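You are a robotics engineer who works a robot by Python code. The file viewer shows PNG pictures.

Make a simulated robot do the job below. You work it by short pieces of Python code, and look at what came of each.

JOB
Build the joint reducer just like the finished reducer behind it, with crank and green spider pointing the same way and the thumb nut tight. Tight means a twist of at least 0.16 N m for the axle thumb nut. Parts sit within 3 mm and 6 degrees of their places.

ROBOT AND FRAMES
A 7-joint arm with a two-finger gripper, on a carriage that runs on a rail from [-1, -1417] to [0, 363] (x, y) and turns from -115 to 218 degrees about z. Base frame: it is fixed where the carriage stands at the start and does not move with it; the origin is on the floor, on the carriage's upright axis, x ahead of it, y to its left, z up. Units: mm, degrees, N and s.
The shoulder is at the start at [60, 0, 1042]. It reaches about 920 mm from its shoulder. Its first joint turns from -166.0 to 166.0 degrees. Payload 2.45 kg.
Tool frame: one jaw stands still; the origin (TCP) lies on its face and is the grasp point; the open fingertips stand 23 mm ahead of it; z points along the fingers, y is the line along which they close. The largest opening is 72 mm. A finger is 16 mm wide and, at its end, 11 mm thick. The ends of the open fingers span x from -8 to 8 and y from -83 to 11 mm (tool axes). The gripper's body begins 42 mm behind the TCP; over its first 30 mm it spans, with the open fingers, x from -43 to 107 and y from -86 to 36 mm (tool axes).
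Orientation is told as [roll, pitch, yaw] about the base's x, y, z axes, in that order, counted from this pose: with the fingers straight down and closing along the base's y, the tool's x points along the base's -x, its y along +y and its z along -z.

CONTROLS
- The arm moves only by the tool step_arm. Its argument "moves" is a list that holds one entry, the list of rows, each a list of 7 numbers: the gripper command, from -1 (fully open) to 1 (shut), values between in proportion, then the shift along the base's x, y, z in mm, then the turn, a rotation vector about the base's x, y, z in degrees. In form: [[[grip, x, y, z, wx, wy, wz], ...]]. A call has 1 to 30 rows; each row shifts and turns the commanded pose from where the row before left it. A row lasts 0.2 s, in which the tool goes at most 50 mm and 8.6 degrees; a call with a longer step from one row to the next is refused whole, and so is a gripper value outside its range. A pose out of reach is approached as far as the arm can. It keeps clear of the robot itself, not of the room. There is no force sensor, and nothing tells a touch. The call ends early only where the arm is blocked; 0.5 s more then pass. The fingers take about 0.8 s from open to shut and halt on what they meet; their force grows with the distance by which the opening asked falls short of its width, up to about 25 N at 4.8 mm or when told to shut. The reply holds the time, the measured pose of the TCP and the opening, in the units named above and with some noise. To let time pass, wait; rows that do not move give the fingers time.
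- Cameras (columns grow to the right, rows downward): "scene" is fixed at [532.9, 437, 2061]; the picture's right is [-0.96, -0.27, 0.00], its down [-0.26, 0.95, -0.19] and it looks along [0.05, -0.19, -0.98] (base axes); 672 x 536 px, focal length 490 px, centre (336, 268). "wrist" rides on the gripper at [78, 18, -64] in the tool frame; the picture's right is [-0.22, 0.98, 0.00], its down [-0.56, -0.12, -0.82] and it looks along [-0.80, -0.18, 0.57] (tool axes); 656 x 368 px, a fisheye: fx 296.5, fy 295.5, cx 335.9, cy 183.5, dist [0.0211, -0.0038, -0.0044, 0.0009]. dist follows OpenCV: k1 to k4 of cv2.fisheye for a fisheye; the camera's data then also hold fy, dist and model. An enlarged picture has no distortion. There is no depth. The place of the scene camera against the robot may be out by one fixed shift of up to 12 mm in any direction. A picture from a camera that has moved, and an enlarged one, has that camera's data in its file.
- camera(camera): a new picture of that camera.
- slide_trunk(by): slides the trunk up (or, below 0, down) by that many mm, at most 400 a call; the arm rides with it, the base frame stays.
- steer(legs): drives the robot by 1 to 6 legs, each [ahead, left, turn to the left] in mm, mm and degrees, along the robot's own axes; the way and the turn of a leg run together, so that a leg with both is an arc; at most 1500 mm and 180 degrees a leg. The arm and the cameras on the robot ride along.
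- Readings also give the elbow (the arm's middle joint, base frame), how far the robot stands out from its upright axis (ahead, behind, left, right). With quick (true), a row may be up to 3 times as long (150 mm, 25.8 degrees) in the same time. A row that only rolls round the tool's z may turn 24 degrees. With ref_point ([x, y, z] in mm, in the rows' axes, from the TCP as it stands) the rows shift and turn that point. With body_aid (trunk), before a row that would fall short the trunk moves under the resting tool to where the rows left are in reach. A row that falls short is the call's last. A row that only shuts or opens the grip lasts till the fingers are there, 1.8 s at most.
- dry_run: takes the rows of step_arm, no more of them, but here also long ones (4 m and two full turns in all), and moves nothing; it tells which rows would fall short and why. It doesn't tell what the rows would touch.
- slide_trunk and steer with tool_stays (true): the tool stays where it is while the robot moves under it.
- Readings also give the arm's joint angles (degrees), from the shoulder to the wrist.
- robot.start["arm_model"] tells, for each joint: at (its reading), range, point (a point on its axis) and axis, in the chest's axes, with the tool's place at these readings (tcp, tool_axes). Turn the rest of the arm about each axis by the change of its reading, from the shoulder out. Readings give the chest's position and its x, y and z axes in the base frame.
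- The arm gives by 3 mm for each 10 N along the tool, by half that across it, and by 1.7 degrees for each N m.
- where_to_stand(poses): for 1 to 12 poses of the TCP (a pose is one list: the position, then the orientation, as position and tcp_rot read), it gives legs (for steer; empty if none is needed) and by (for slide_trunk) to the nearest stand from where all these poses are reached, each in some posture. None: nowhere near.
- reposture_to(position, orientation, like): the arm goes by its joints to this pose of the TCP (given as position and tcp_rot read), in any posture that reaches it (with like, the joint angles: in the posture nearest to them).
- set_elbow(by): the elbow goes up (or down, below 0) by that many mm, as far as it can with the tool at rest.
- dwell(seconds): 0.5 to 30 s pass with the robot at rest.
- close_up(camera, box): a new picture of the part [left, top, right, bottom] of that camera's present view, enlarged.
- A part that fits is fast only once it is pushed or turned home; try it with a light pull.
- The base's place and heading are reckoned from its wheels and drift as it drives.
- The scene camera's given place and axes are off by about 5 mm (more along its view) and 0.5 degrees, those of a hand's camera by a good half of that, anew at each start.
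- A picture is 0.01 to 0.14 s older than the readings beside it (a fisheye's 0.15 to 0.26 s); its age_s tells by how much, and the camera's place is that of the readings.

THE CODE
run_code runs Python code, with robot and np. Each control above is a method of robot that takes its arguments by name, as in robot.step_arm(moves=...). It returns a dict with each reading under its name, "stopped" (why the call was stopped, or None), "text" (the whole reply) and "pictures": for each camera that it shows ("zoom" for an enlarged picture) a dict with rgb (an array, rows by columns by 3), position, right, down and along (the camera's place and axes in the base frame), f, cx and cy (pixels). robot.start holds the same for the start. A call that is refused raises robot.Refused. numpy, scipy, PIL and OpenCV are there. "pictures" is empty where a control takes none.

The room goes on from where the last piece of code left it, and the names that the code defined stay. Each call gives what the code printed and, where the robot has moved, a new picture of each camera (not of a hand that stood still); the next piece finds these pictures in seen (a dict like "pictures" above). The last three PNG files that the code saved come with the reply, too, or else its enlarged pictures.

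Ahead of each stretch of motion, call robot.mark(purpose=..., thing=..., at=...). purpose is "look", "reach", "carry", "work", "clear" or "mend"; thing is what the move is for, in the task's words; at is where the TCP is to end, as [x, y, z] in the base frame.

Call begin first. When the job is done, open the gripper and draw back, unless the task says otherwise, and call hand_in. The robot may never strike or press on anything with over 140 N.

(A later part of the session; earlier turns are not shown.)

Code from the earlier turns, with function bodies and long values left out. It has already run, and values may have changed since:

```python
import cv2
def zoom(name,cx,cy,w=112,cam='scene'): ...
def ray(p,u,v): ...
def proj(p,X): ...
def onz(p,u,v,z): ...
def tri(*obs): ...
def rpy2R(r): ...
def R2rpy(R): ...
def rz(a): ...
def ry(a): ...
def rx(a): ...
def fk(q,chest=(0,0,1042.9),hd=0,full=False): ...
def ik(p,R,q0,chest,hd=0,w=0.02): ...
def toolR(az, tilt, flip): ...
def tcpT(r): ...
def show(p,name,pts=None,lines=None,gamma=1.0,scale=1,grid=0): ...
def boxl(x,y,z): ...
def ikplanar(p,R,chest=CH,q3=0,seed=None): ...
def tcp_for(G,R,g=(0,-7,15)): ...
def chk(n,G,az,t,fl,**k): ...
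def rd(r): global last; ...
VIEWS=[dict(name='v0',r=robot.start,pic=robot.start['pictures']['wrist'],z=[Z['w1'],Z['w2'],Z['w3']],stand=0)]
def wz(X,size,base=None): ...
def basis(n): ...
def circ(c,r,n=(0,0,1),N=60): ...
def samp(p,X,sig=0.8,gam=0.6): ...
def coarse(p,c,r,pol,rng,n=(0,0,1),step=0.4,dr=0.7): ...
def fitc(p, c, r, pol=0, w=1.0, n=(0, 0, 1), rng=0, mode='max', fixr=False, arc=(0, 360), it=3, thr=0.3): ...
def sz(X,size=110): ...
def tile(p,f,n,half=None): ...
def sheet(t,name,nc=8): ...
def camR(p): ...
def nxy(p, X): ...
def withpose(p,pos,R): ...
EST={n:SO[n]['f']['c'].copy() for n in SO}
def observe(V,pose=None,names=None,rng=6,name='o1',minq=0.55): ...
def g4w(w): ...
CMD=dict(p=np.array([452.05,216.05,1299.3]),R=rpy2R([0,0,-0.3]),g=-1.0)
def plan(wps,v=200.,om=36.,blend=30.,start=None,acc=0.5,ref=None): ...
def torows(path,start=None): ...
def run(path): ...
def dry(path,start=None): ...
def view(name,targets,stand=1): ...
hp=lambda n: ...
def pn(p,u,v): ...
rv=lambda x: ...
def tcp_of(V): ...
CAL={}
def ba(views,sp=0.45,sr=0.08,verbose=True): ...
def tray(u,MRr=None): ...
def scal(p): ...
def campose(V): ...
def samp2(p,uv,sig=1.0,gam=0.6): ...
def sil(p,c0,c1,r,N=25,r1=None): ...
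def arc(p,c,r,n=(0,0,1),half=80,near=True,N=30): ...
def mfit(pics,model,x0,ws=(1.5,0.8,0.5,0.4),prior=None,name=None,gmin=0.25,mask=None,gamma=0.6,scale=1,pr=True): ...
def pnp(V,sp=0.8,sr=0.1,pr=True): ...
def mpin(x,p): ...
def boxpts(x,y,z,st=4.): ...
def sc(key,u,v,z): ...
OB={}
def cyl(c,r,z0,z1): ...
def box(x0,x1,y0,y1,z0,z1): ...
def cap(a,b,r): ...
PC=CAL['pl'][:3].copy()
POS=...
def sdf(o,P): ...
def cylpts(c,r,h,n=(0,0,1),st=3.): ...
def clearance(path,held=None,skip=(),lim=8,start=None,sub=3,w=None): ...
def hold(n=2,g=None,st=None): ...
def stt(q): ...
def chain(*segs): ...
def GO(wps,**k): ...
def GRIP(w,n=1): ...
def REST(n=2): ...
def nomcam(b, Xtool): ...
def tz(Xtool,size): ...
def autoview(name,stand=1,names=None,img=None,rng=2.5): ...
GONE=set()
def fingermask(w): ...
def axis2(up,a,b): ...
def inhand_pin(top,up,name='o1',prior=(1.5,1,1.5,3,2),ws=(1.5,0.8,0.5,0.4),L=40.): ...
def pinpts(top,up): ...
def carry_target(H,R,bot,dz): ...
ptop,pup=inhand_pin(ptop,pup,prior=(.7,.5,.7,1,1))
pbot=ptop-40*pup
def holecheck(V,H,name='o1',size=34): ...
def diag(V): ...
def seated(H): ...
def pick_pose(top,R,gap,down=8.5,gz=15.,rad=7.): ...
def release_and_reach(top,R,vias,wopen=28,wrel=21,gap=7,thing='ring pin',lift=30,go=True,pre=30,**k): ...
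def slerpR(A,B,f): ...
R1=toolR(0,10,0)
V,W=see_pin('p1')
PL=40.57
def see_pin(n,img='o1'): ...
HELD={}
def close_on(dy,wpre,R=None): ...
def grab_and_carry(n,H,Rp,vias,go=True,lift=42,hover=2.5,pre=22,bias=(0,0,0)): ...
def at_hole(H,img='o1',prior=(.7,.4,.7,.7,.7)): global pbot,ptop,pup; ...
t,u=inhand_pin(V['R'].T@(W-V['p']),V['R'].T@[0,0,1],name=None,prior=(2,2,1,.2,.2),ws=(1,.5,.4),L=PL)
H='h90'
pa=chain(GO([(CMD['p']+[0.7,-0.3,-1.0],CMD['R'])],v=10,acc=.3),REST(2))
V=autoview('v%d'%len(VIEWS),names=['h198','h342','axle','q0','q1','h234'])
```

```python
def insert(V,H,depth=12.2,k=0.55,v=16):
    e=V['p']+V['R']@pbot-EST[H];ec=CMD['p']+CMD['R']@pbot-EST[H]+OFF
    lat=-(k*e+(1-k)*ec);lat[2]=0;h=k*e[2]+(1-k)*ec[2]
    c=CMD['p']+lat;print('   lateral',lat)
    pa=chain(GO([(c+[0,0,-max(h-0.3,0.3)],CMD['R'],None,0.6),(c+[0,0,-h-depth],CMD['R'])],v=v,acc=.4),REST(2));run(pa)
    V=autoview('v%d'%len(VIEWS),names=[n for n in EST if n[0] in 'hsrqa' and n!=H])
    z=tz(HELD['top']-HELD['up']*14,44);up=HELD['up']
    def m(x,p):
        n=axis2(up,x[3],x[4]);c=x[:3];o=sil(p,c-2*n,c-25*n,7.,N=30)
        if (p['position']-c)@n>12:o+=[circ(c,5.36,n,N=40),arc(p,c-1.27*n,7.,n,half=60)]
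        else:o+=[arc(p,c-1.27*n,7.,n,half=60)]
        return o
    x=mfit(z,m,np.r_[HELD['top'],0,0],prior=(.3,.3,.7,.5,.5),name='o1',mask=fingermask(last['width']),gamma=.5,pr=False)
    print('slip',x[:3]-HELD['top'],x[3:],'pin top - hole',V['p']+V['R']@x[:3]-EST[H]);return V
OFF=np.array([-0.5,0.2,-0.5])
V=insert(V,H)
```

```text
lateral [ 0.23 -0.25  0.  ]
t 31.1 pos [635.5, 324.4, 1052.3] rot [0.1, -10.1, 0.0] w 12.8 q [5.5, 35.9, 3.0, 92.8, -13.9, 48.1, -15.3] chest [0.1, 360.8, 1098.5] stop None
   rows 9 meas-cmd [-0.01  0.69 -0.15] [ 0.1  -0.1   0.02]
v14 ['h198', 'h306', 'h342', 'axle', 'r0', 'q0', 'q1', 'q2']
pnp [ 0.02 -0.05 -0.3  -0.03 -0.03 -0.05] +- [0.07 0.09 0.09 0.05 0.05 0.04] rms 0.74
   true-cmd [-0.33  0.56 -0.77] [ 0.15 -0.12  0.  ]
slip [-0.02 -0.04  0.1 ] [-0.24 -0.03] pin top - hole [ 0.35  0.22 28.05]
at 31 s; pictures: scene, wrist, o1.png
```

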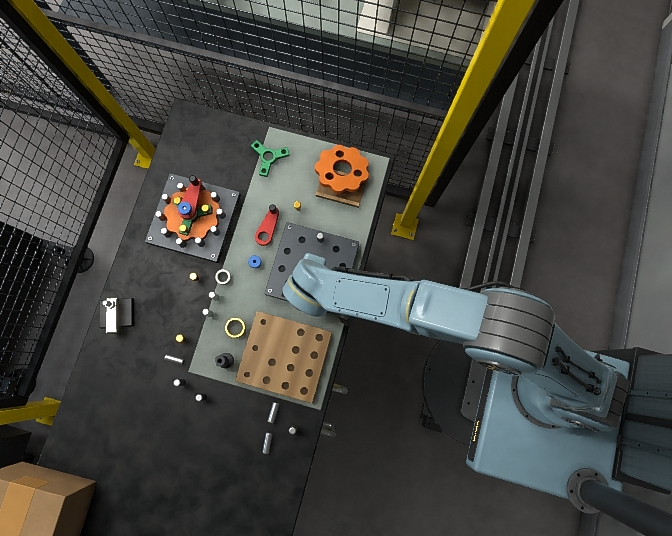

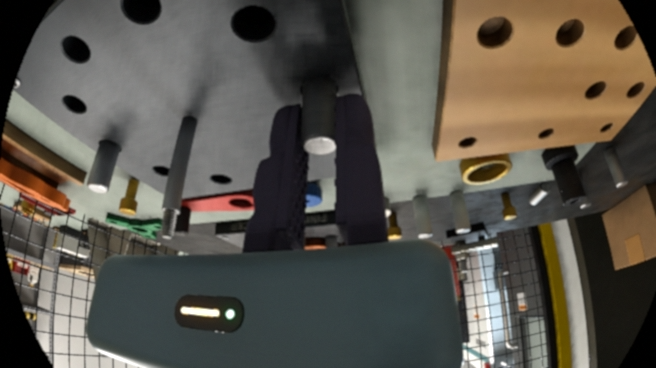

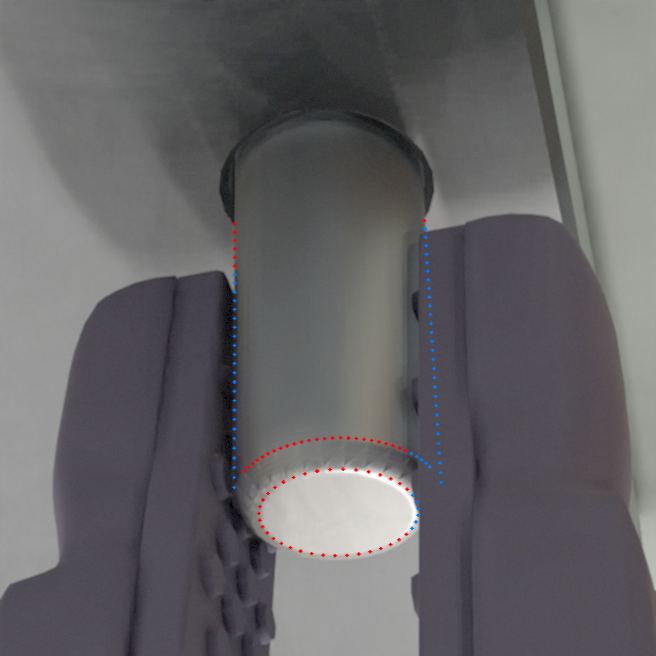

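```python
def wzoom(V,X,size):
    b=V['pic'];c=V['cam'][1].T@(np.array(X,float)-V['cam'][0]);return withpose(wz(b['position']+camR(b)@c,size,b),*V['cam'])
def pin_height(V,H,name=None):
    c0=EST[H]+[0,0,28];z=wzoom(V,c0-[0,0,8],50)
    x=mfit(z,lambda x,p:sil(p,x-[0,0,2],x-[0,0,24],7.)+[circ(x,5.36,N=40),arc(p,x-[0,0,1.27],7.,half=60)],c0,prior=(.15,.15,3),ws=(2,1,.5),name=name,pr=False);print(H,'top',x-EST[H])
pin_height(V,'h270','o2')
seated('h90')
R2=toolR(0,20,0)
b=release_and_reach(EST['p2'],R2,[],wopen=23,gap=4.5)
V,W=see_pin('p2')
```

```text
h270 top [ 0.04  0.01 27.89]
clear(14 rows): {'ffix-inh90': (0.1, 0), 'ffix-p2': (4.5, 9), 'fmov-p2': (4.5, 9), 'fmov-inh90': (5.5, 1), 'ffix-p3': (5.9, 9)}
dry: every row is in reach
t 31.9 pos [635.5, 324.5, 1052.5] rot [0.1, -10.1, 0.0] w 20.9 q [5.5, 35.9, 3.0, 92.8, -13.9, 48.1, -15.3] chest [0.0, 360.8, 1098.5] stop None
   rows 1 meas-cmd [-0.01  0.79  0.05] [ 0.1  -0.1   0.02]
t 34.8 pos [814.7, 378.2, 1046.4] rot [0.0, -20.1, 0.1] w 22.6 q [-1.4, 60.1, 1.1, 45.6, -18.9, 63.5, -15.1] chest [0.0, 360.8, 1098.5] stop None
   rows 14 meas-cmd [ 0.18 -0.1   0.87] [ 0.  -0.1  0.1]
pnp [0. 0. 0. 0. 0. 0.] +- [0.8 0.8 0.8 0.1 0.1 0.1] rms 0.00
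   true-cmd [ 0.66 -0.11 -0.41] [-0.01 -0.05  0.17]
fit [ -1.81 -11.15   4.05   0.45  -0.05] +- [0.19 0.08 0.2  0.2  0.1 ] inl 0.89 med 0.026 n 192
   top [ -1.81 -11.15   4.05] bottom [ 11.8  -11.18  42.27] up [-33.55   0.07 -94.21]
   pin top [ 818.3   367.04 1041.95] map diff [-1.35  0.24  2.01]
at 35 s; pictures: scene, wrist, o2.png, o1.png
```

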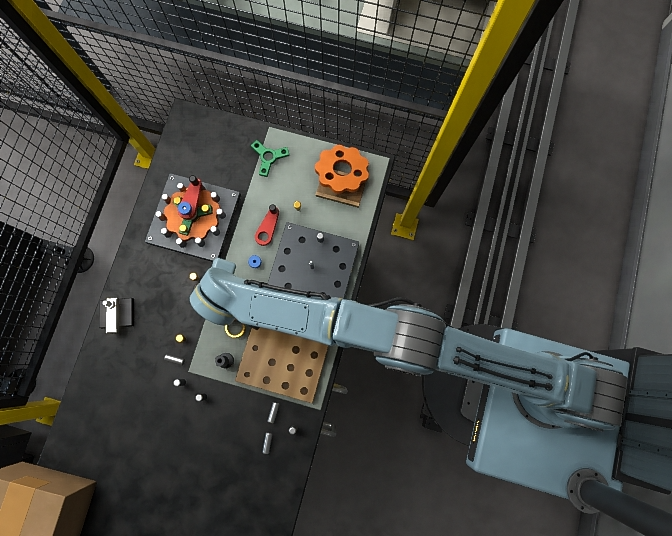

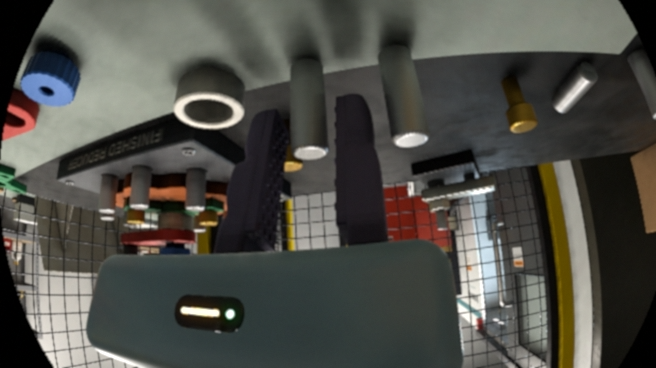

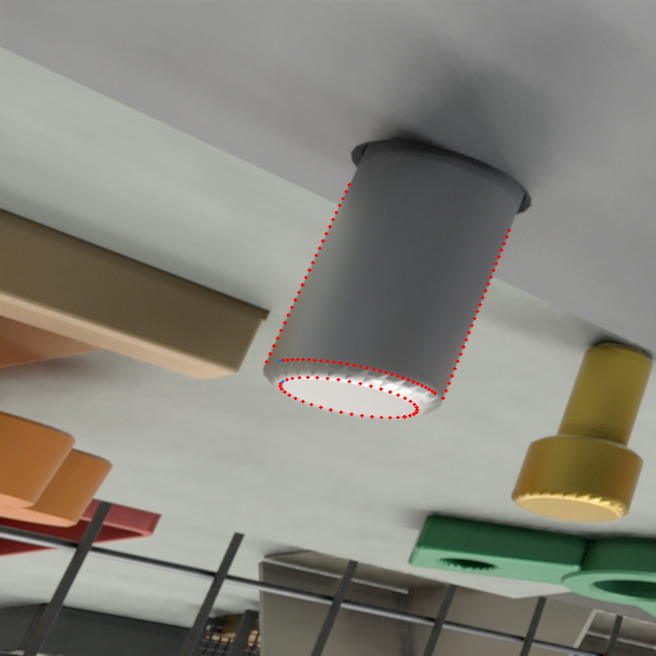

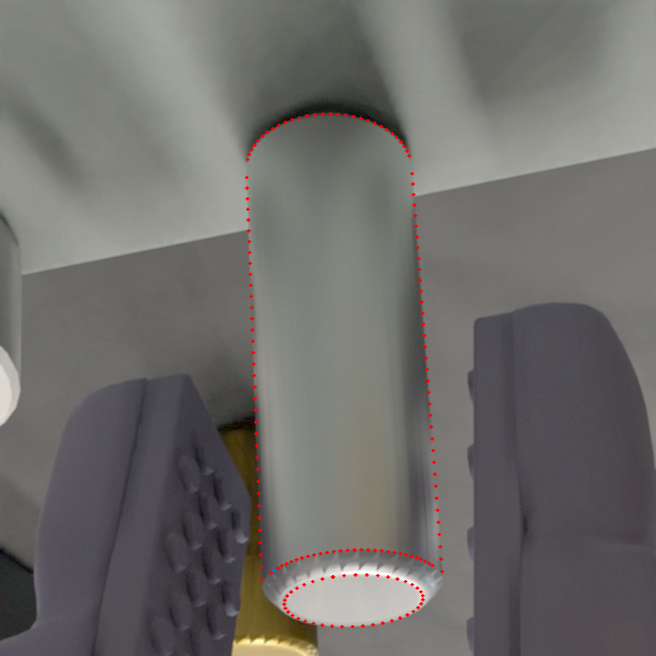

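```python
VM=V
zm=[wzoom(V,[923,211,1045],120),wzoom(V,POS['spacer']-[0,0,6],50),wzoom(V,POS['nut']-[0,0,6],50),wzoom(V,POS['y3']-[0,0,14],50)]
for i in range(3):show(zm[i],'o%d'%(i+1),gamma=.5)
```

```text
at 35 s; pictures: o1.png, o2.png, o3.png
```

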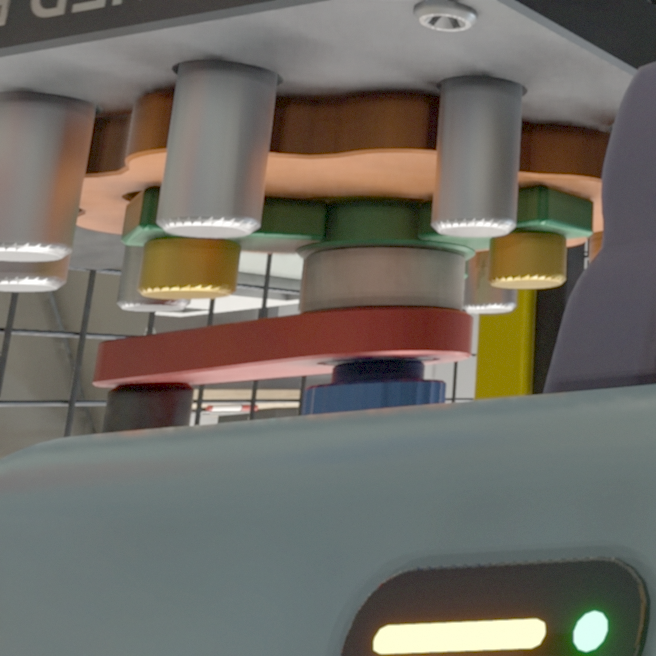

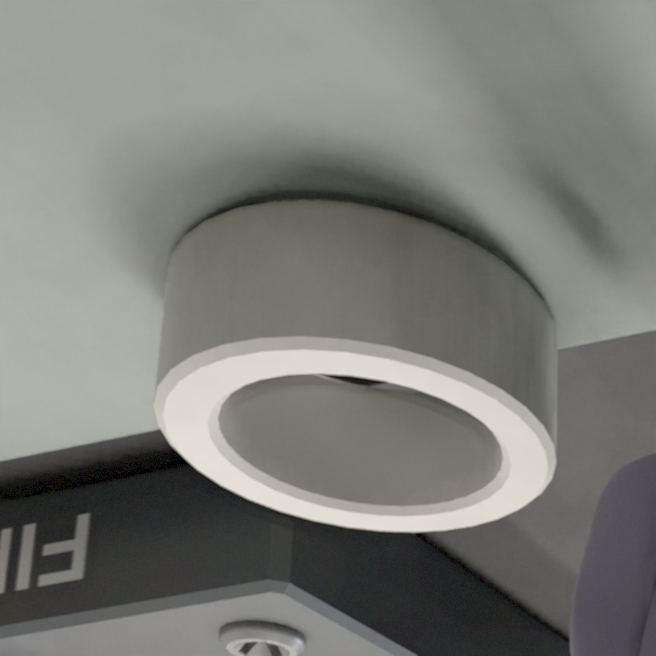

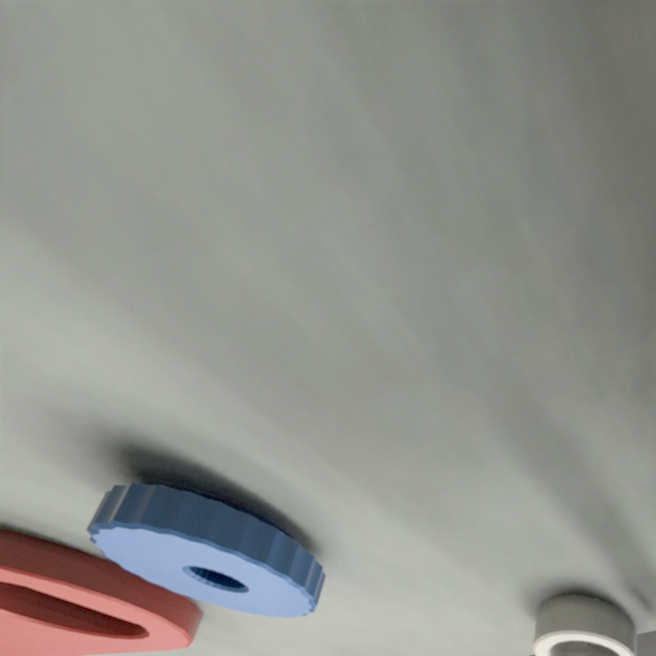

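```python
H='h342';grab_and_carry('p2',H,R2,[],bias=-OFF,hover=3)
V=at_hole(H)
```

```text
clear(14 rows): {'held-table': (3.7, 0), 'held-plate': (4.0, 10)}
dry: every row is in reach
t 35.9 pos [816.0, 376.2, 1045.4] rot [0.0, -20.1, 0.1] w 12.1 q [-1.1, 60.1, 1.2, 45.7, -18.8, 63.4, -15.4] chest [0.1, 360.8, 1098.5] stop None
   rows 4 meas-cmd [ 1.48  1.65 -0.13] [ 0.  -0.1  0.1]
t 38.8 pos [694.5, 238.0, 1065.4] rot [0.0, -20.1, 0.1] w 12.1 q [16.1, 41.0, 7.2, 82.6, -12.1, 42.9, -22.4] chest [0.8, 358.9, 1099.8] stop None
   rows 14 meas-cmd [-0.8  -0.17  0.17] [ 0.  -0.1  0.1]
v16 ['h18', 'h306', 's2', 's3', 'axle']
pnp [ 0.1  -0.42 -1.2  -0.04 -0.06  0.01] +- [0.07 0.03 0.06 0.03 0.04 0.03] rms 0.47
   true-cmd [-0.9  -0.99 -1.61] [-0.03 -0.15  0.14]
fit [-1.74 -6.84  4.08  0.13  0.11] +- [0.19 0.11 0.2  0.21 0.17] inl 0.92 med 0.026 n 139
   top [-1.74 -6.84  4.08] bottom [11.79 -6.79 42.32] up [-33.34  -0.12 -94.28]
   seen hole - map [-0.09  0.07]
pin bottom - hole [-0.25 -1.07  1.85] lean [-0.67 -0.05 57.3 ] | by cmd [ 0.53 -0.06  3.45]
at 39 s; pictures: scene, wrist, o2.png, o1.png, o3.png
```

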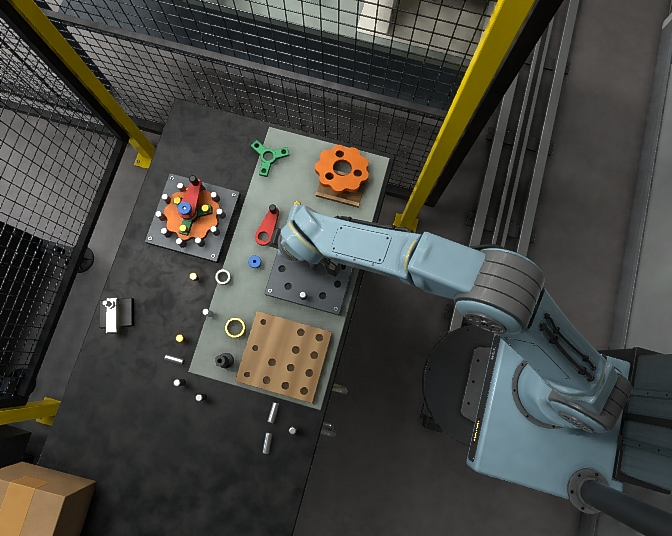

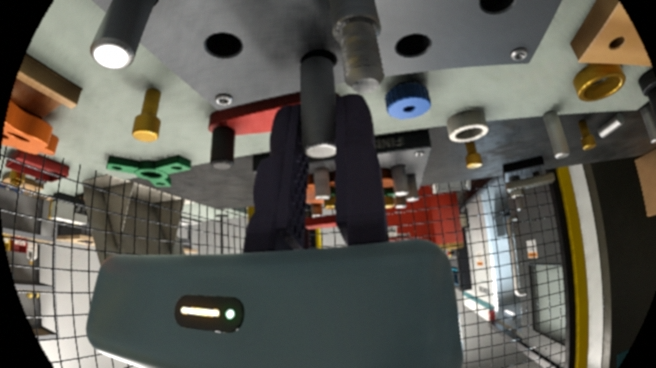

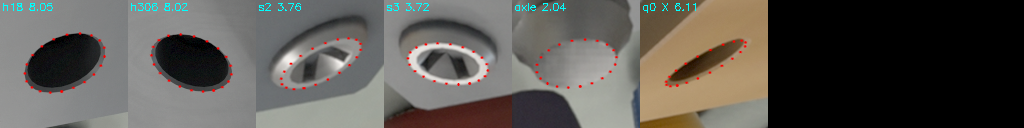

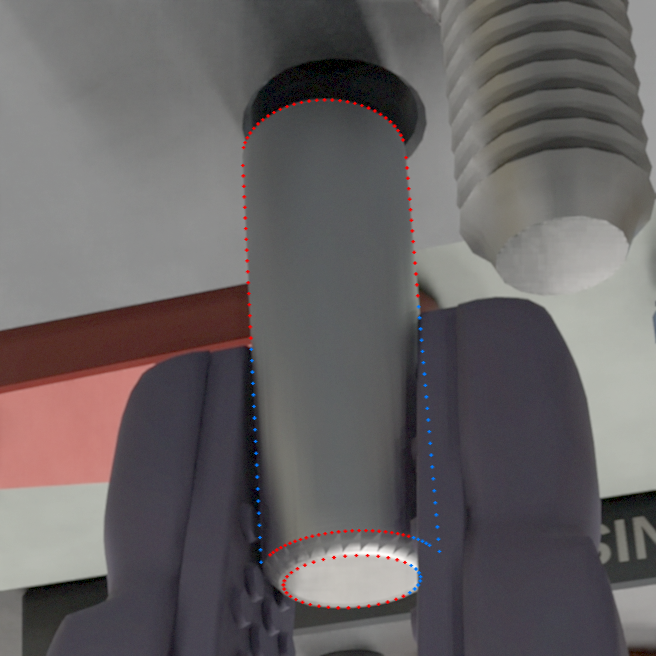

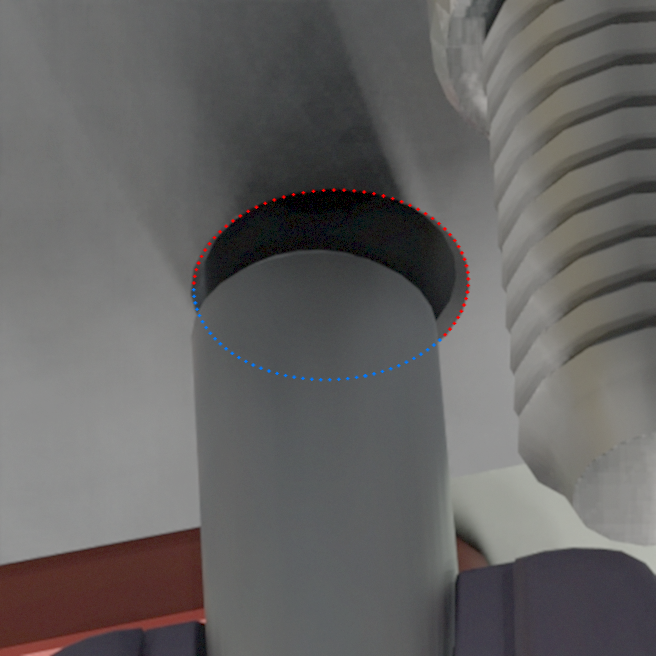

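```python
cl=clearance(plan([(CMD['p']+[0,0,-15],CMD['R'])],v=30),w=13,lim=15)
assert all(v[0]>3 for v in cl.values())
OFF=np.array([-0.6,0.1,-0.8])
V=insert(V,H)
```

```text
clear(5 rows): {'ffix-plate': (7.9, 4), 'fmov-plate': (7.9, 4)}
   lateral [0.17 0.57 0.  ]
t 40.7 pos [695.3, 238.7, 1051.2] rot [0.0, -20.1, 0.1] w 12.1 q [16.0, 42.0, 7.1, 83.4, -11.7, 40.8, -21.6] chest [0.7, 358.9, 1099.8] stop None
   rows 9 meas-cmd [-0.17 -0.04  0.38] [ 0.  -0.1  0.1]
v17 ['h18', 'h54', 'h306', 's2', 's3']
pnp [-0.27 -0.21 -0.88 -0.07  0.04 -0.03] +- [0.07 0.06 0.05 0.05 0.08 0.06] rms 0.63
   true-cmd [-0.69 -0.25 -1.08] [-0.03 -0.06  0.12]
slip [ 0.    0.01 -0.01] [0.1 0. ] pin top - hole [-0.35  0.21 28.55]
at 41 s; pictures: scene, wrist, o1.png
```

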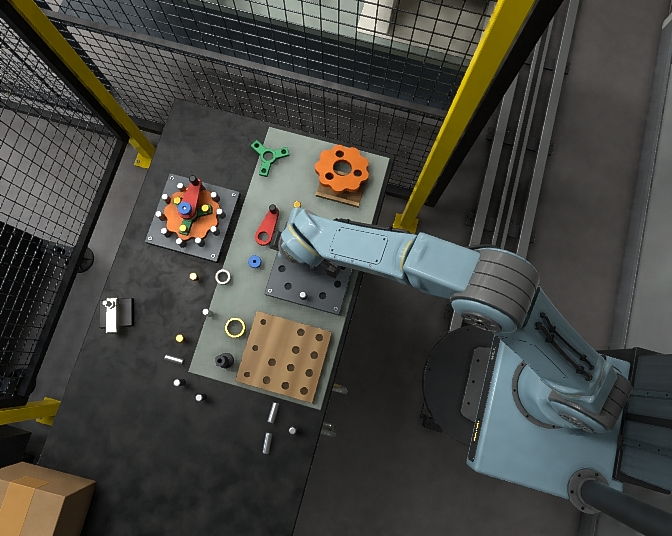

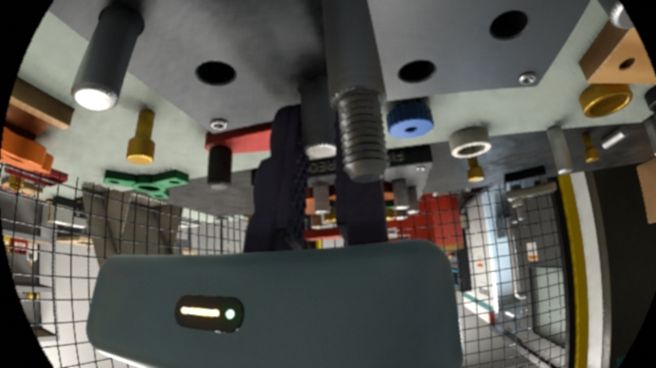

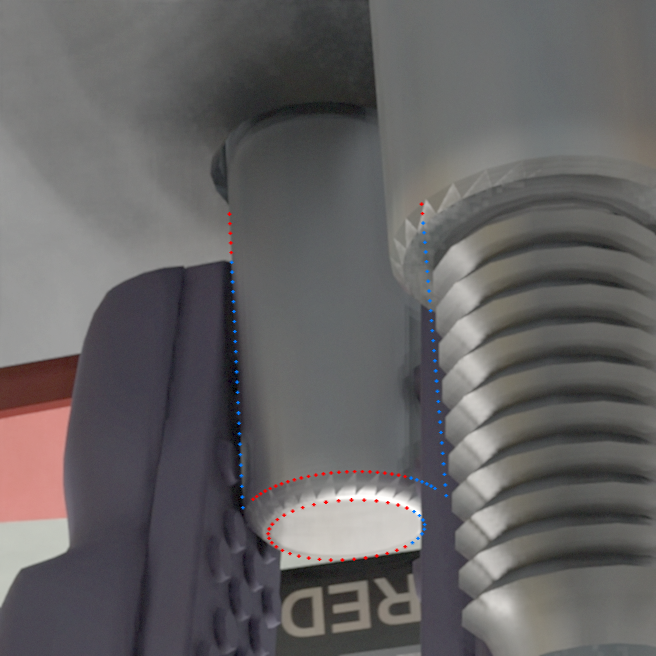

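```python
ZAX=wzoom(V,[PC[0],PC[1],1068],19)
show(ZAX,'o3',gamma=.6,lines=[arc(ZAX,np.array([PC[0],PC[1],z]),r_,half=95) for z,r_ in((1076,2.05),(1074,3),(1070,3),(1066,3),(1062,4),(1060,4))])
seated('h342')
b=release_and_reach(EST['p3']+[-1,0,0.8],R2,[],wopen=26,gap=6)
V,W=see_pin('p3')
```

```text
clear(15 rows): {'ffix-inh342': (0.9, 0), 'fmov-inh342': (1.8, 2), 'ffix-p3': (5.7, 9), 'fmov-p3': (6.0, 10)}
dry: every row is in reach
t 41.6 pos [695.3, 238.9, 1051.3] rot [0.0, -20.1, 0.1] w 20.4 q [16.0, 42.0, 7.2, 83.4, -11.7, 40.8, -21.7] chest [0.7, 358.9, 1099.8] stop None
   rows 1 meas-cmd [-0.17  0.16  0.48] [ 0.  -0.1  0.1]
t 44.7 pos [814.8, 417.4, 1048.0] rot [0.0, -19.8, 0.1] w 25.6 q [-4.7, 60.6, 0.8, 44.6, -20.2, 64.5, -11.8] chest [0.8, 358.9, 1099.8] stop None
   rows 15 meas-cmd [-0.15  0.7   1.67] [-0.   0.2  0.1]
pnp [0. 0. 0. 0. 0. 0.] +- [0.8 0.8 0.8 0.1 0.1 0.1] rms 0.00
   true-cmd [-1.36  1.    0.51] [-0.01  0.24  0.14]
fit [ -3.56 -12.93   6.97   0.18  -0.01] +- [0.21 0.08 0.22 0.23 0.09] inl 0.89 med 0.027 n 192
   top [ -3.56 -12.93   6.97] bottom [ 10.03 -12.92  45.2 ] up [-33.51  -0.02 -94.22]
   pin top [ 819.33  404.78 1041.48] map diff [-1.75  1.09  1.55]
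at 45 s; pictures: scene, wrist, o3.png, o1.png
```

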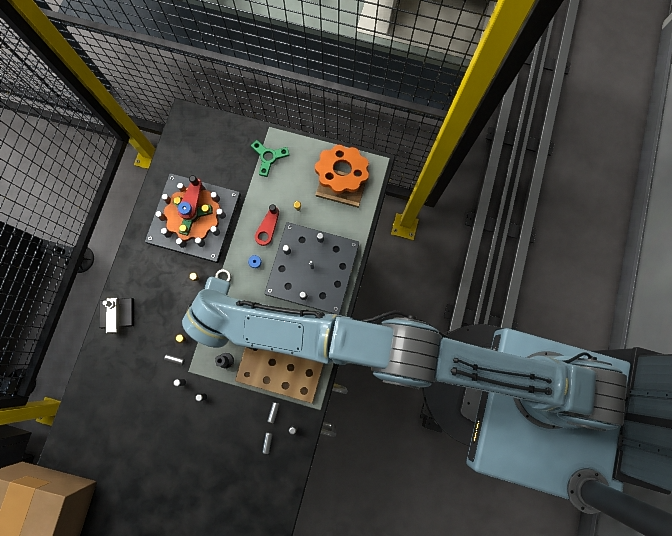

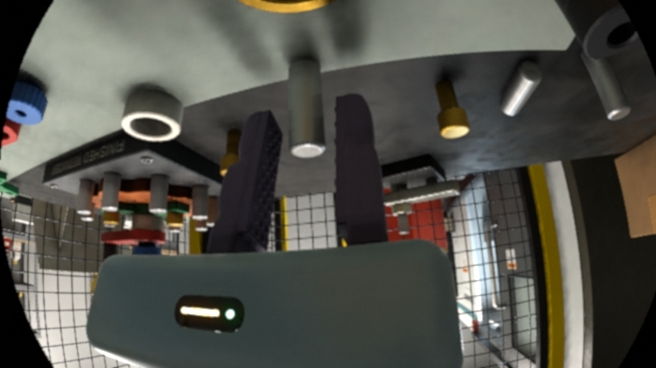

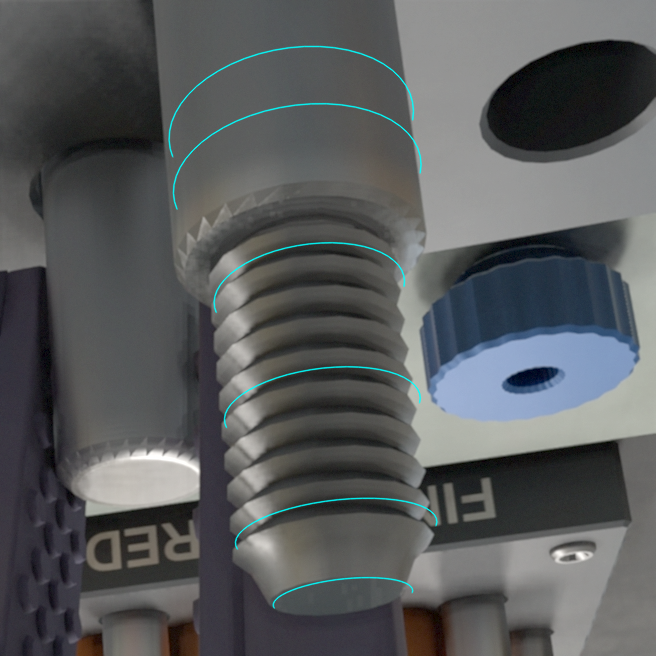

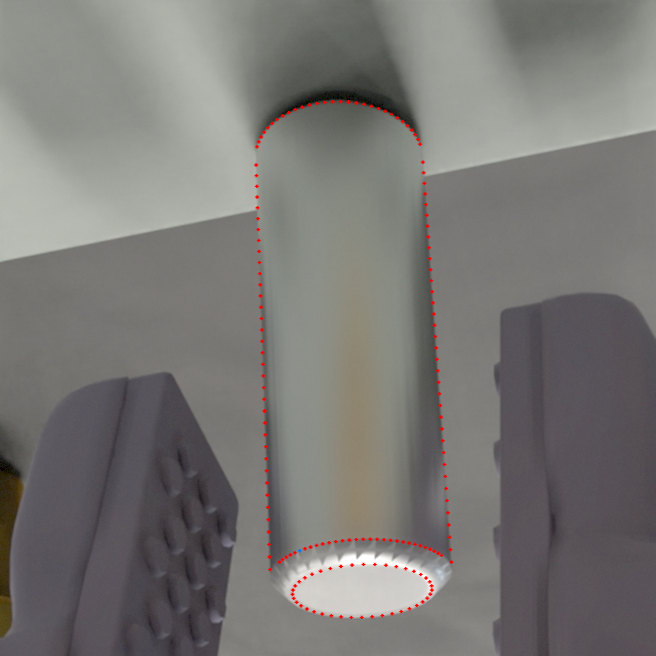

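```python
H='h18';grab_and_carry('p3',H,R2,[],bias=-OFF,hover=3)
V=at_hole(H)
```

```text
clear(14 rows): {'held-table': (2.3, 0), 'held-plate': (4.3, 13)}
dry: every row is in reach
t 46.1 pos [815.0, 412.2, 1047.6] rot [0.0, -19.8, 0.1] w 13.0 q [-4.3, 60.7, 0.9, 44.5, -20.2, 64.5, -12.3] chest [0.7, 358.9, 1099.9] stop None
   rows 5 meas-cmd [0.05 1.03 1.27] [-0.   0.2  0.1]
t 49.2 pos [692.7, 279.8, 1067.9] rot [0.0, -19.8, 0.1] w 12.4 q [10.9, 39.6, 5.2, 84.7, -11.9, 42.0, -18.2] chest [0.7, 358.9, 1099.8] stop None
   rows 14 meas-cmd [-0.17  1.17  0.22] [-0.   0.2  0.1]
v19 ['s2', 'q0']
pnp [ 0.04 -0.43 -1.25 -0.02  0.   -0.02] +- [0.42 0.15 0.32 0.1  0.1  0.1 ] rms 0.55
   true-cmd [-0.59  0.47 -1.31] [0.02 0.16 0.13]
fit [-2.88 -6.8   5.77  0.23 -0.22] +- [0.24 0.13 0.26 0.24 0.19] inl 0.96 med 0.032 n 137
   top [-2.88 -6.8   5.77] bottom [10.57 -6.95 44.04] up [-33.14   0.37 -94.35]
   seen hole - map [-0.22 -0.15]
pin bottom - hole [-1.    0.34  3.37] lean [-0.49  0.19 57.3 ] | by cmd [-0.3  -0.16  4.7 ]
at 49 s; pictures: scene, wrist, o2.png, o1.png, o3.png
```

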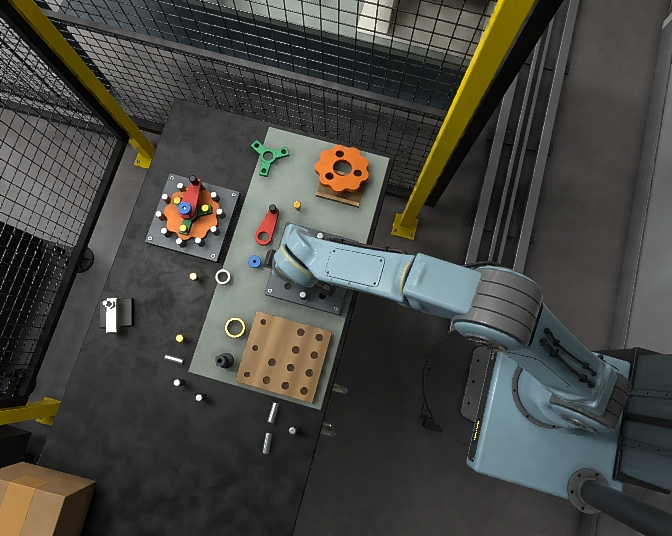

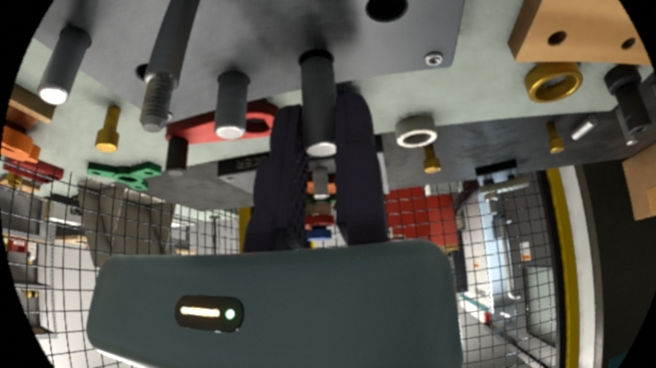

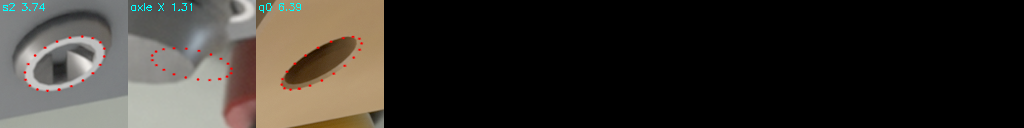

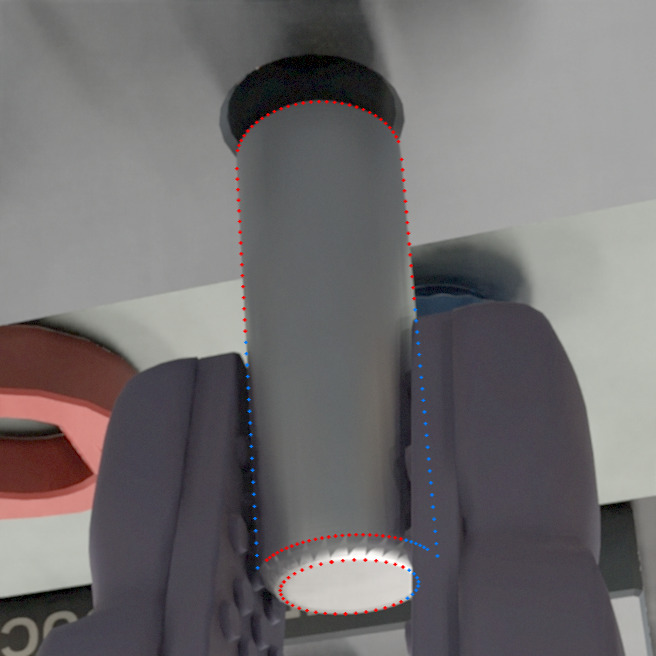

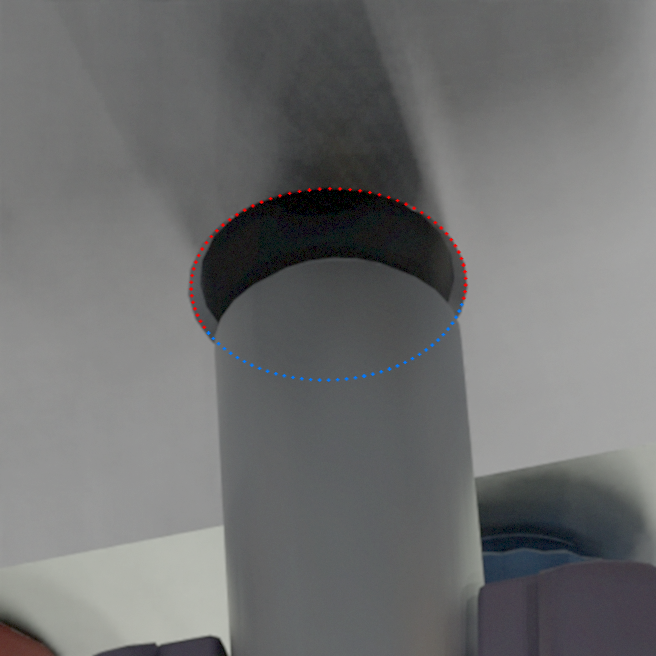

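```python
V=insert(V,H)
```

```text
lateral [ 0.96 -0.16  0.  ]
t 51.1 pos [694.0, 279.0, 1053.5] rot [0.1, -19.8, 0.1] w 12.4 q [11.1, 40.8, 5.2, 85.4, -11.3, 39.8, -17.7] chest [0.7, 359.0, 1099.9] stop None
   rows 9 meas-cmd [0.17 0.53 1.63] [0.09 0.2  0.13]
v20 ['h54']
pnp [-1.16 -1.11 -1.69 -0.02  0.    0.01] +- [0.89 0.15 0.81 0.1  0.1  0.1 ] rms 1.03
   true-cmd [-1.3  -0.06 -0.46] [0.06 0.16 0.17]
slip [-0.09  0.47 -1.23] [-2.87  0.02] pin top - hole [-1.43  0.25 30.17]
at 51 s; pictures: scene, wrist, o1.png
```

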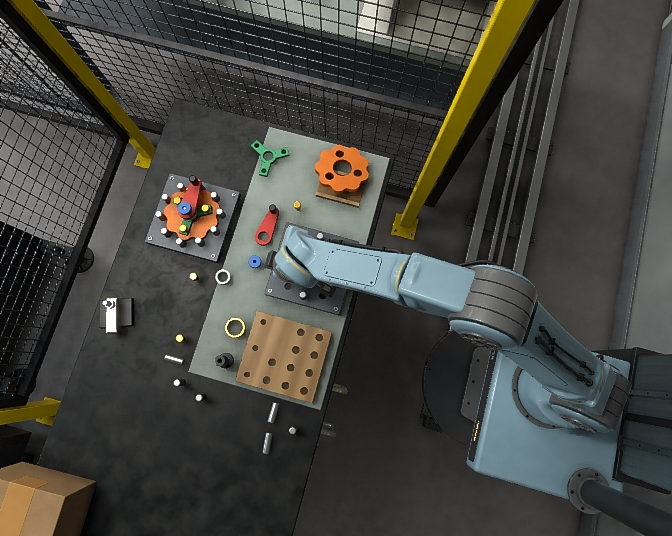

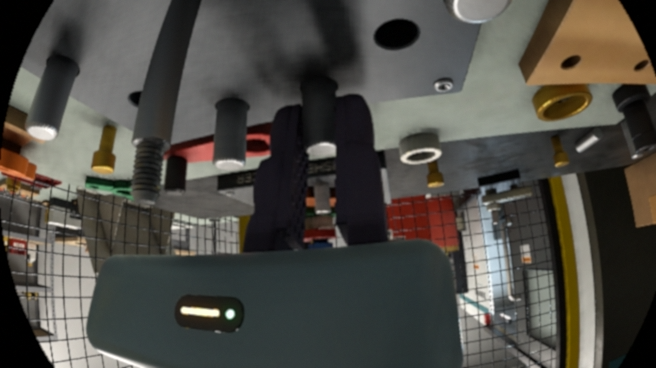

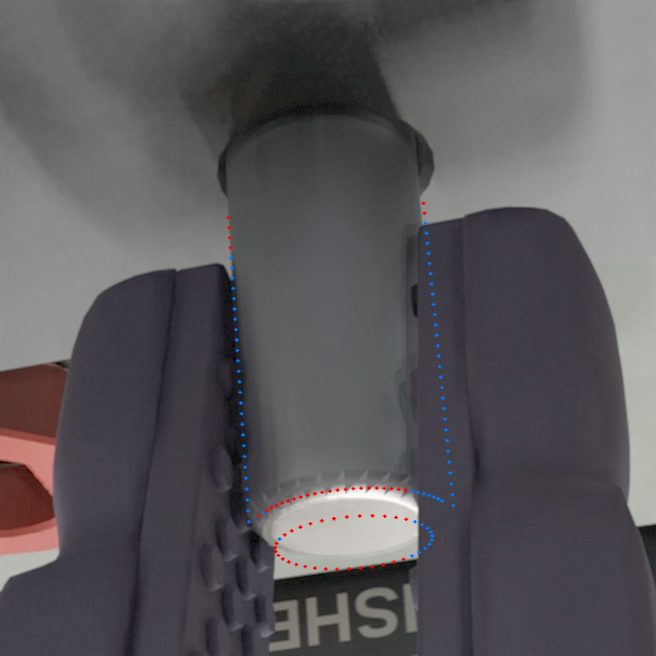

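```python
FEAT={}  # name -> (centre, size, fn(p)->polylines, own obstacle names)
def addfeat():
    for n in EST:
        if n[0]=='h':
            if n in GONE: FEAT[n]=(EST[n]+[0,0,14],46,(lambda p,c=EST[n]:sil(p,c+[0,0,3],c+[0,0,26],7.,N=14)+[arc(p,c+[0,0,27.9],5.36,half=70,near=False,N=12),arc(p,c,7.9,half=85,N=20)]),('in'+n,))
            else: FEAT[n]=(EST[n],30,(lambda p,c=EST[n]:[circ(c,7.9,N=40)]),())
        elif n[0]=='s': FEAT[n]=(EST[n],24,(lambda p,c=EST[n]:[circ(c,3.7,N=30)]),(n,))
        elif n[0]=='q' and n in('q0','q1'): FEAT[n]=(EST[n],28,(lambda p,c=EST[n]:[circ(c,6.3,N=16)]),())
    c=np.r_[PC[:2],1018.]
    if 'axle' in OB and not STACK: FEAT['axle']=(c+[0,0,28],70,(lambda p:sil(p,c+[0,0,2],c+[0,0,45],4.,N=20)+[arc(p,c,4.,half=80,N=14)]),('axle',))
    else: FEAT.pop('axle',None)
STACK=[]
def locate(stand=1,img=None,held=None,skip=(),ws=(2.,1.,.5,.35),pr=True,maxd=300,extra=None):
    addfeat();b=robot.camera(camera='wrist')['pictures']['wrist'];V=dict(name='v%d'%len(VIEWS),r=last,pic=b,z=[],stand=stand,cmd=(CMD['p'].copy(),CMD['R'].copy()),obs={})
    p,R=tcp_of(V);p=0.5*(p-RBIAS)+0.5*(CMD['p']+OFF);cp=(p+R@CAL['MT'],R@CAL['MR']);bb=withpose(b,*cp);w=last['width']
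    occ=[box(-9,9,-0.5,16,-42,23.5),box(-9,9,-w-16,-w+.5,-42,23.5),box(-22,22,-86,26,-76,-42)]+list(held or [])
    pics=[]
    for n,(X,size,fn,own) in dict(FEAT,**(extra or {})).items():
        d=X-cp[0];D=np.linalg.norm(d)
        if n in skip or D>maxd or d@cp[1][:,2]/D<0.45: continue
        P=np.vstack(fn(bb));uv=proj(bb,P)
        vis=(uv[:,0]>25)&(uv[:,0]<631)&(uv[:,1]>2)&(uv[:,1]<366)
        if vis.mean()<0.3: continue
        ln=(cp[0]+np.linspace(0.1,0.975,90)[:,None,None]*(P-cp[0])[None]).reshape(-1,3)
        dd=np.min([sdf(o,(ln-p)@R) for o in occ]+[sdf(o,ln) for k,o in OB.items() if k not in('table','plate','rack')+tuple(own)],0).reshape(90,-1).min(0)
        vis&=dd>0.8
        if vis.mean()<0.3 or (n[0] in 'hsq' and n not in GONE and -d[2]/D<0.25): continue
        u=uv[vis];m=(u.min(0)+u.max(0))/2;h=max(np.ptp(u,axis=0).max()/2+14,50)
        try:z=robot.close_up(camera='wrist',box=[float(max(0,m[0]-h)),float(max(0,m[1]-h)),float(min(656,m[0]+h)),float(min(368,m[1]+h))])['pictures']['zoom']
        except Exception as e: continue
        z=withpose(z,*cp);z['fn']=fn;z['vis']=vis;z['n']=n;z['L']=fn(z);pics.append(z)
    x=np.zeros(3)
    if pics:
        x=mfit(pics,lambda x,q:[l-x for l in q['L']],x,ws=ws,prior=(1.2,1.2,1.2),mask=lambda q,X:~q['vis'],pr=pr)
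        if img:
            T=[]
            for q in pics:
                uv=proj(q,np.vstack(q['L'])-x)[q['vis']]-0.5;m=(uv.min(0)+uv.max(0))/2;h=np.ptp(uv,axis=0).max()*.65;k=110/h
                im=cv2.warpAffine((255*(q['rgb']/255.)**.55).astype(np.uint8),np.array([[k,0,110-k*m[0]],[0,k,110-k*m[1]]]),(220,220),flags=cv2.INTER_AREA)
                for u in (uv-m)*k+110:cv2.circle(im,(int(u[0]*16),int(u[1]*16)),12,(255,0,0),-1,cv2.LINE_AA,4)
                cv2.putText(im,q['n'],(2,12),0,.4,(0,255,255));T.append(im)
            sheet(T,img,5)
    V['p']=p+x;V['R']=R;V['cam']=(V['p']+R@CAL['MT'],R@CAL['MR']);VIEWS.append(V)
    if pr:print('   ',[q['n'] for q in pics],'true-cmd',V['p']-CMD['p'],'read-true',tcp_of(V)[0]-V['p'])
    return V
RBIAS=np.array([0.3,0.3,0.9])
def heldpin(): return [cap(HELD['top']-HELD['up']*5,HELD['top']-HELD['up']*35,7.8)]
def slipcheck(V,H):
    z=tz(HELD['top']-HELD['up']*14,44);up=HELD['up']
    def m(x,p):
        n=axis2(up,x[3],x[4]);c=x[:3];o=sil(p,c-2*n,c-25*n,7.,N=30)
        if (p['position']-c)@n>12:o+=[circ(c,5.36,n,N=40),arc(p,c-1.27*n,7.,n,half=60)]
        else:o+=[arc(p,c-1.27*n,7.,n,half=60)]
        return o
    x=mfit(z,m,np.r_[HELD['top'],0,0],ws=(.5,.35),prior=(.3,.3,.7,.5,.5),name='o1',mask=fingermask(last['width']),gamma=.5,pr=False)
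    print('slip',x[:3]-HELD['top'],x[3:],'pin top - hole',V['p']+V['R']@x[:3]-EST[H])
V=locate(img='o2',held=heldpin(),skip=(H,));slipcheck(V,H)
```

```text
fit [-0.33 -0.5  -0.67] +- [0.03 0.04 0.04] inl 0.92 med 0.061 n 267
    ['h54', 'h270', 'h306', 'h342', 's2', 'q0', 'axle'] true-cmd [-0.85 -0.07 -0.9 ] read-true [0.71 1.12 2.14]
slip [-0.01 -0.01  0.02] [0.01 0.05] pin top - hole [-0.63 -0.23 28.52]
at 51 s; pictures: o2.png, o1.png
```

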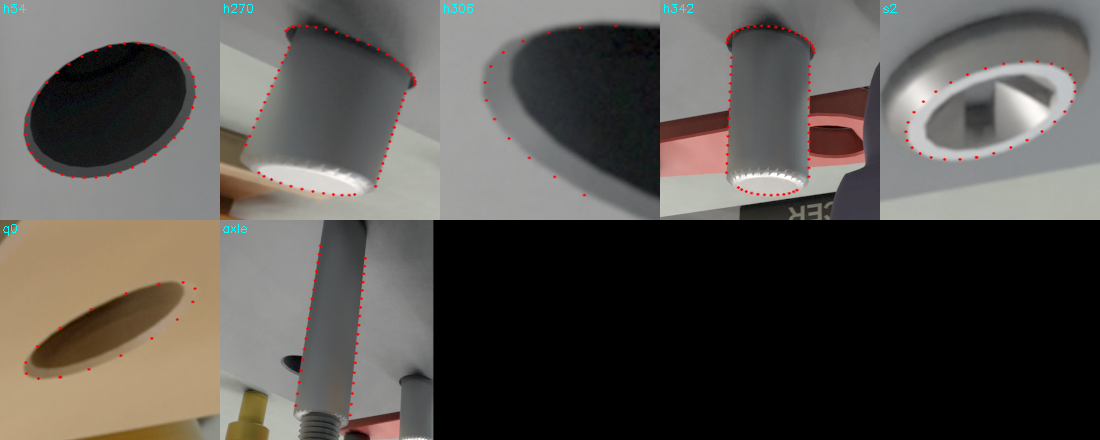

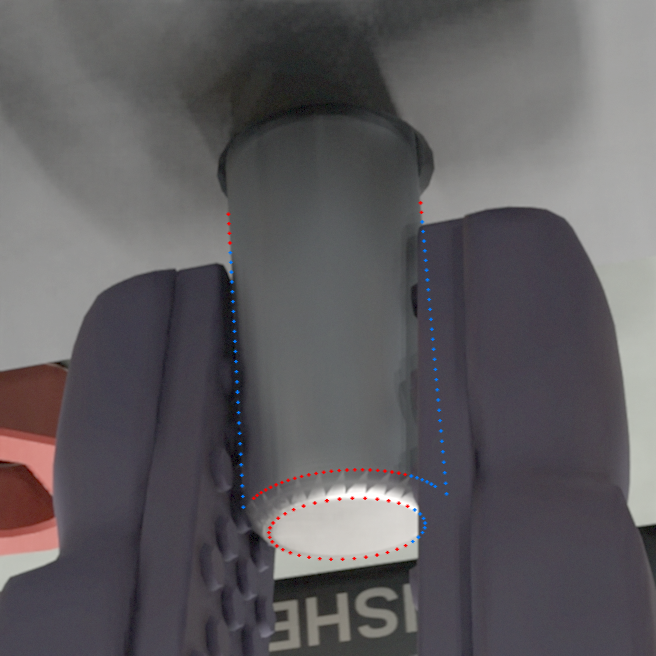

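```python
def see_pin(n,img='o1'):
    V=locate(maxd=0,pr=False);top=V['R'].T@(EST[n]-V['p']);up=V['R'].T@[0,0,1]
    t,u=inhand_pin(top,up,name=img,prior=(2,2,1.5,.2,.2),ws=(3,1.5,.8,.4),L=PL)
    W=V['p']+V['R']@t;print('   pin top',W,'map diff',W-EST[n]);HELD.update(top=t,up=u);return V,W
def at_hole(H,img='o1',prior=(.7,.4,.7,.7,.7),ws=(1.2,.7,.4)):
    global ptop,pup,pbot
    ptop,pup=inhand_pin(HELD['top'],HELD['up'],prior=prior,L=PL,name=img,ws=ws);pbot=ptop-PL*pup;HELD.update(top=ptop,up=pup)
    V=locate(img='o2',held=heldpin())
    try:holecheck(V,H,'o3')
    except Exception as e:print('holecheck',e)
    print('pin bottom - hole',V['p']+V['R']@pbot-EST[H],'lean',V['R']@pup*57.3,'| by cmd',CMD['p']+CMD['R']@pbot-EST[H]+OFF);return V
def insert(V,H,depth=12.4,k=0.55,v=16):
    e=V['p']+V['R']@pbot-EST[H];ec=CMD['p']+CMD['R']@pbot-EST[H]+OFF
    lat=-(k*e+(1-k)*ec);lat[2]=0;h=k*e[2]+(1-k)*ec[2]
    c=CMD['p']+lat;print('   lateral',lat)
    pa=chain(GO([(c+[0,0,-max(h-0.3,0.3)],CMD['R'],None,0.6),(c+[0,0,-h-depth],CMD['R'])],v=v,acc=.4),REST(2))
    cl=clearance(pa,w=13);assert all(q[0]>2 for q in cl.values())
    run(pa);V=locate(held=heldpin(),skip=(H,));slipcheck(V,H);return V
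seated('h18')
R6=toolR(8,20,0)
b=release_and_reach(EST['p6']+[-1,0.5,0],R6,[([735,420,1100],slerpR(R2,R6,.5),25,50)],lift=38)
V,W=see_pin('p6')
```

```text
clear(18 rows): {'ffix-inh18': (0.3, 0), 'fmov-inh18': (5.4, 1), 'ffix-p6': (6.3, 12), 'fmov-p6': (6.4, 17), 'fmov-inh342': (7.2, 0)}
dry: every row is in reach
t 51.7 pos [695.0, 277.6, 1050.9] rot [0.1, -19.9, 0.1] w 20.2 q [11.1, 40.8, 5.3, 85.5, -11.2, 39.7, -17.6] chest [0.7, 359.0, 1099.8] stop None
   rows 1 meas-cmd [ 1.17 -0.87 -0.97] [0.09 0.1  0.13]
t 55.4 pos [772.1, 586.1, 1046.5] rot [-0.1, -20.2, 8.2] w 27.9 q [-18.7, 58.2, 0.2, 50.2, -21.3, 60.6, -3.5] chest [0.8, 358.9, 1099.8] stop None
   rows 18 meas-cmd [0.23 1.48 0.97] [-0.06 -0.21  0.17]
fit [ -4.16 -15.71   7.35  -0.02   0.1 ] +- [0.21 0.1  0.23 0.15 0.13] inl 0.90 med 0.040 n 183
   top [ -4.16 -15.71   7.35] bottom [  9.85 -15.56  45.43] up [-34.51  -0.36 -93.85]
   pin top [ 779.72  570.3  1039.3 ] map diff [-0.18 -0.67 -0.63]
at 55 s; pictures: scene, wrist, o1.png
```

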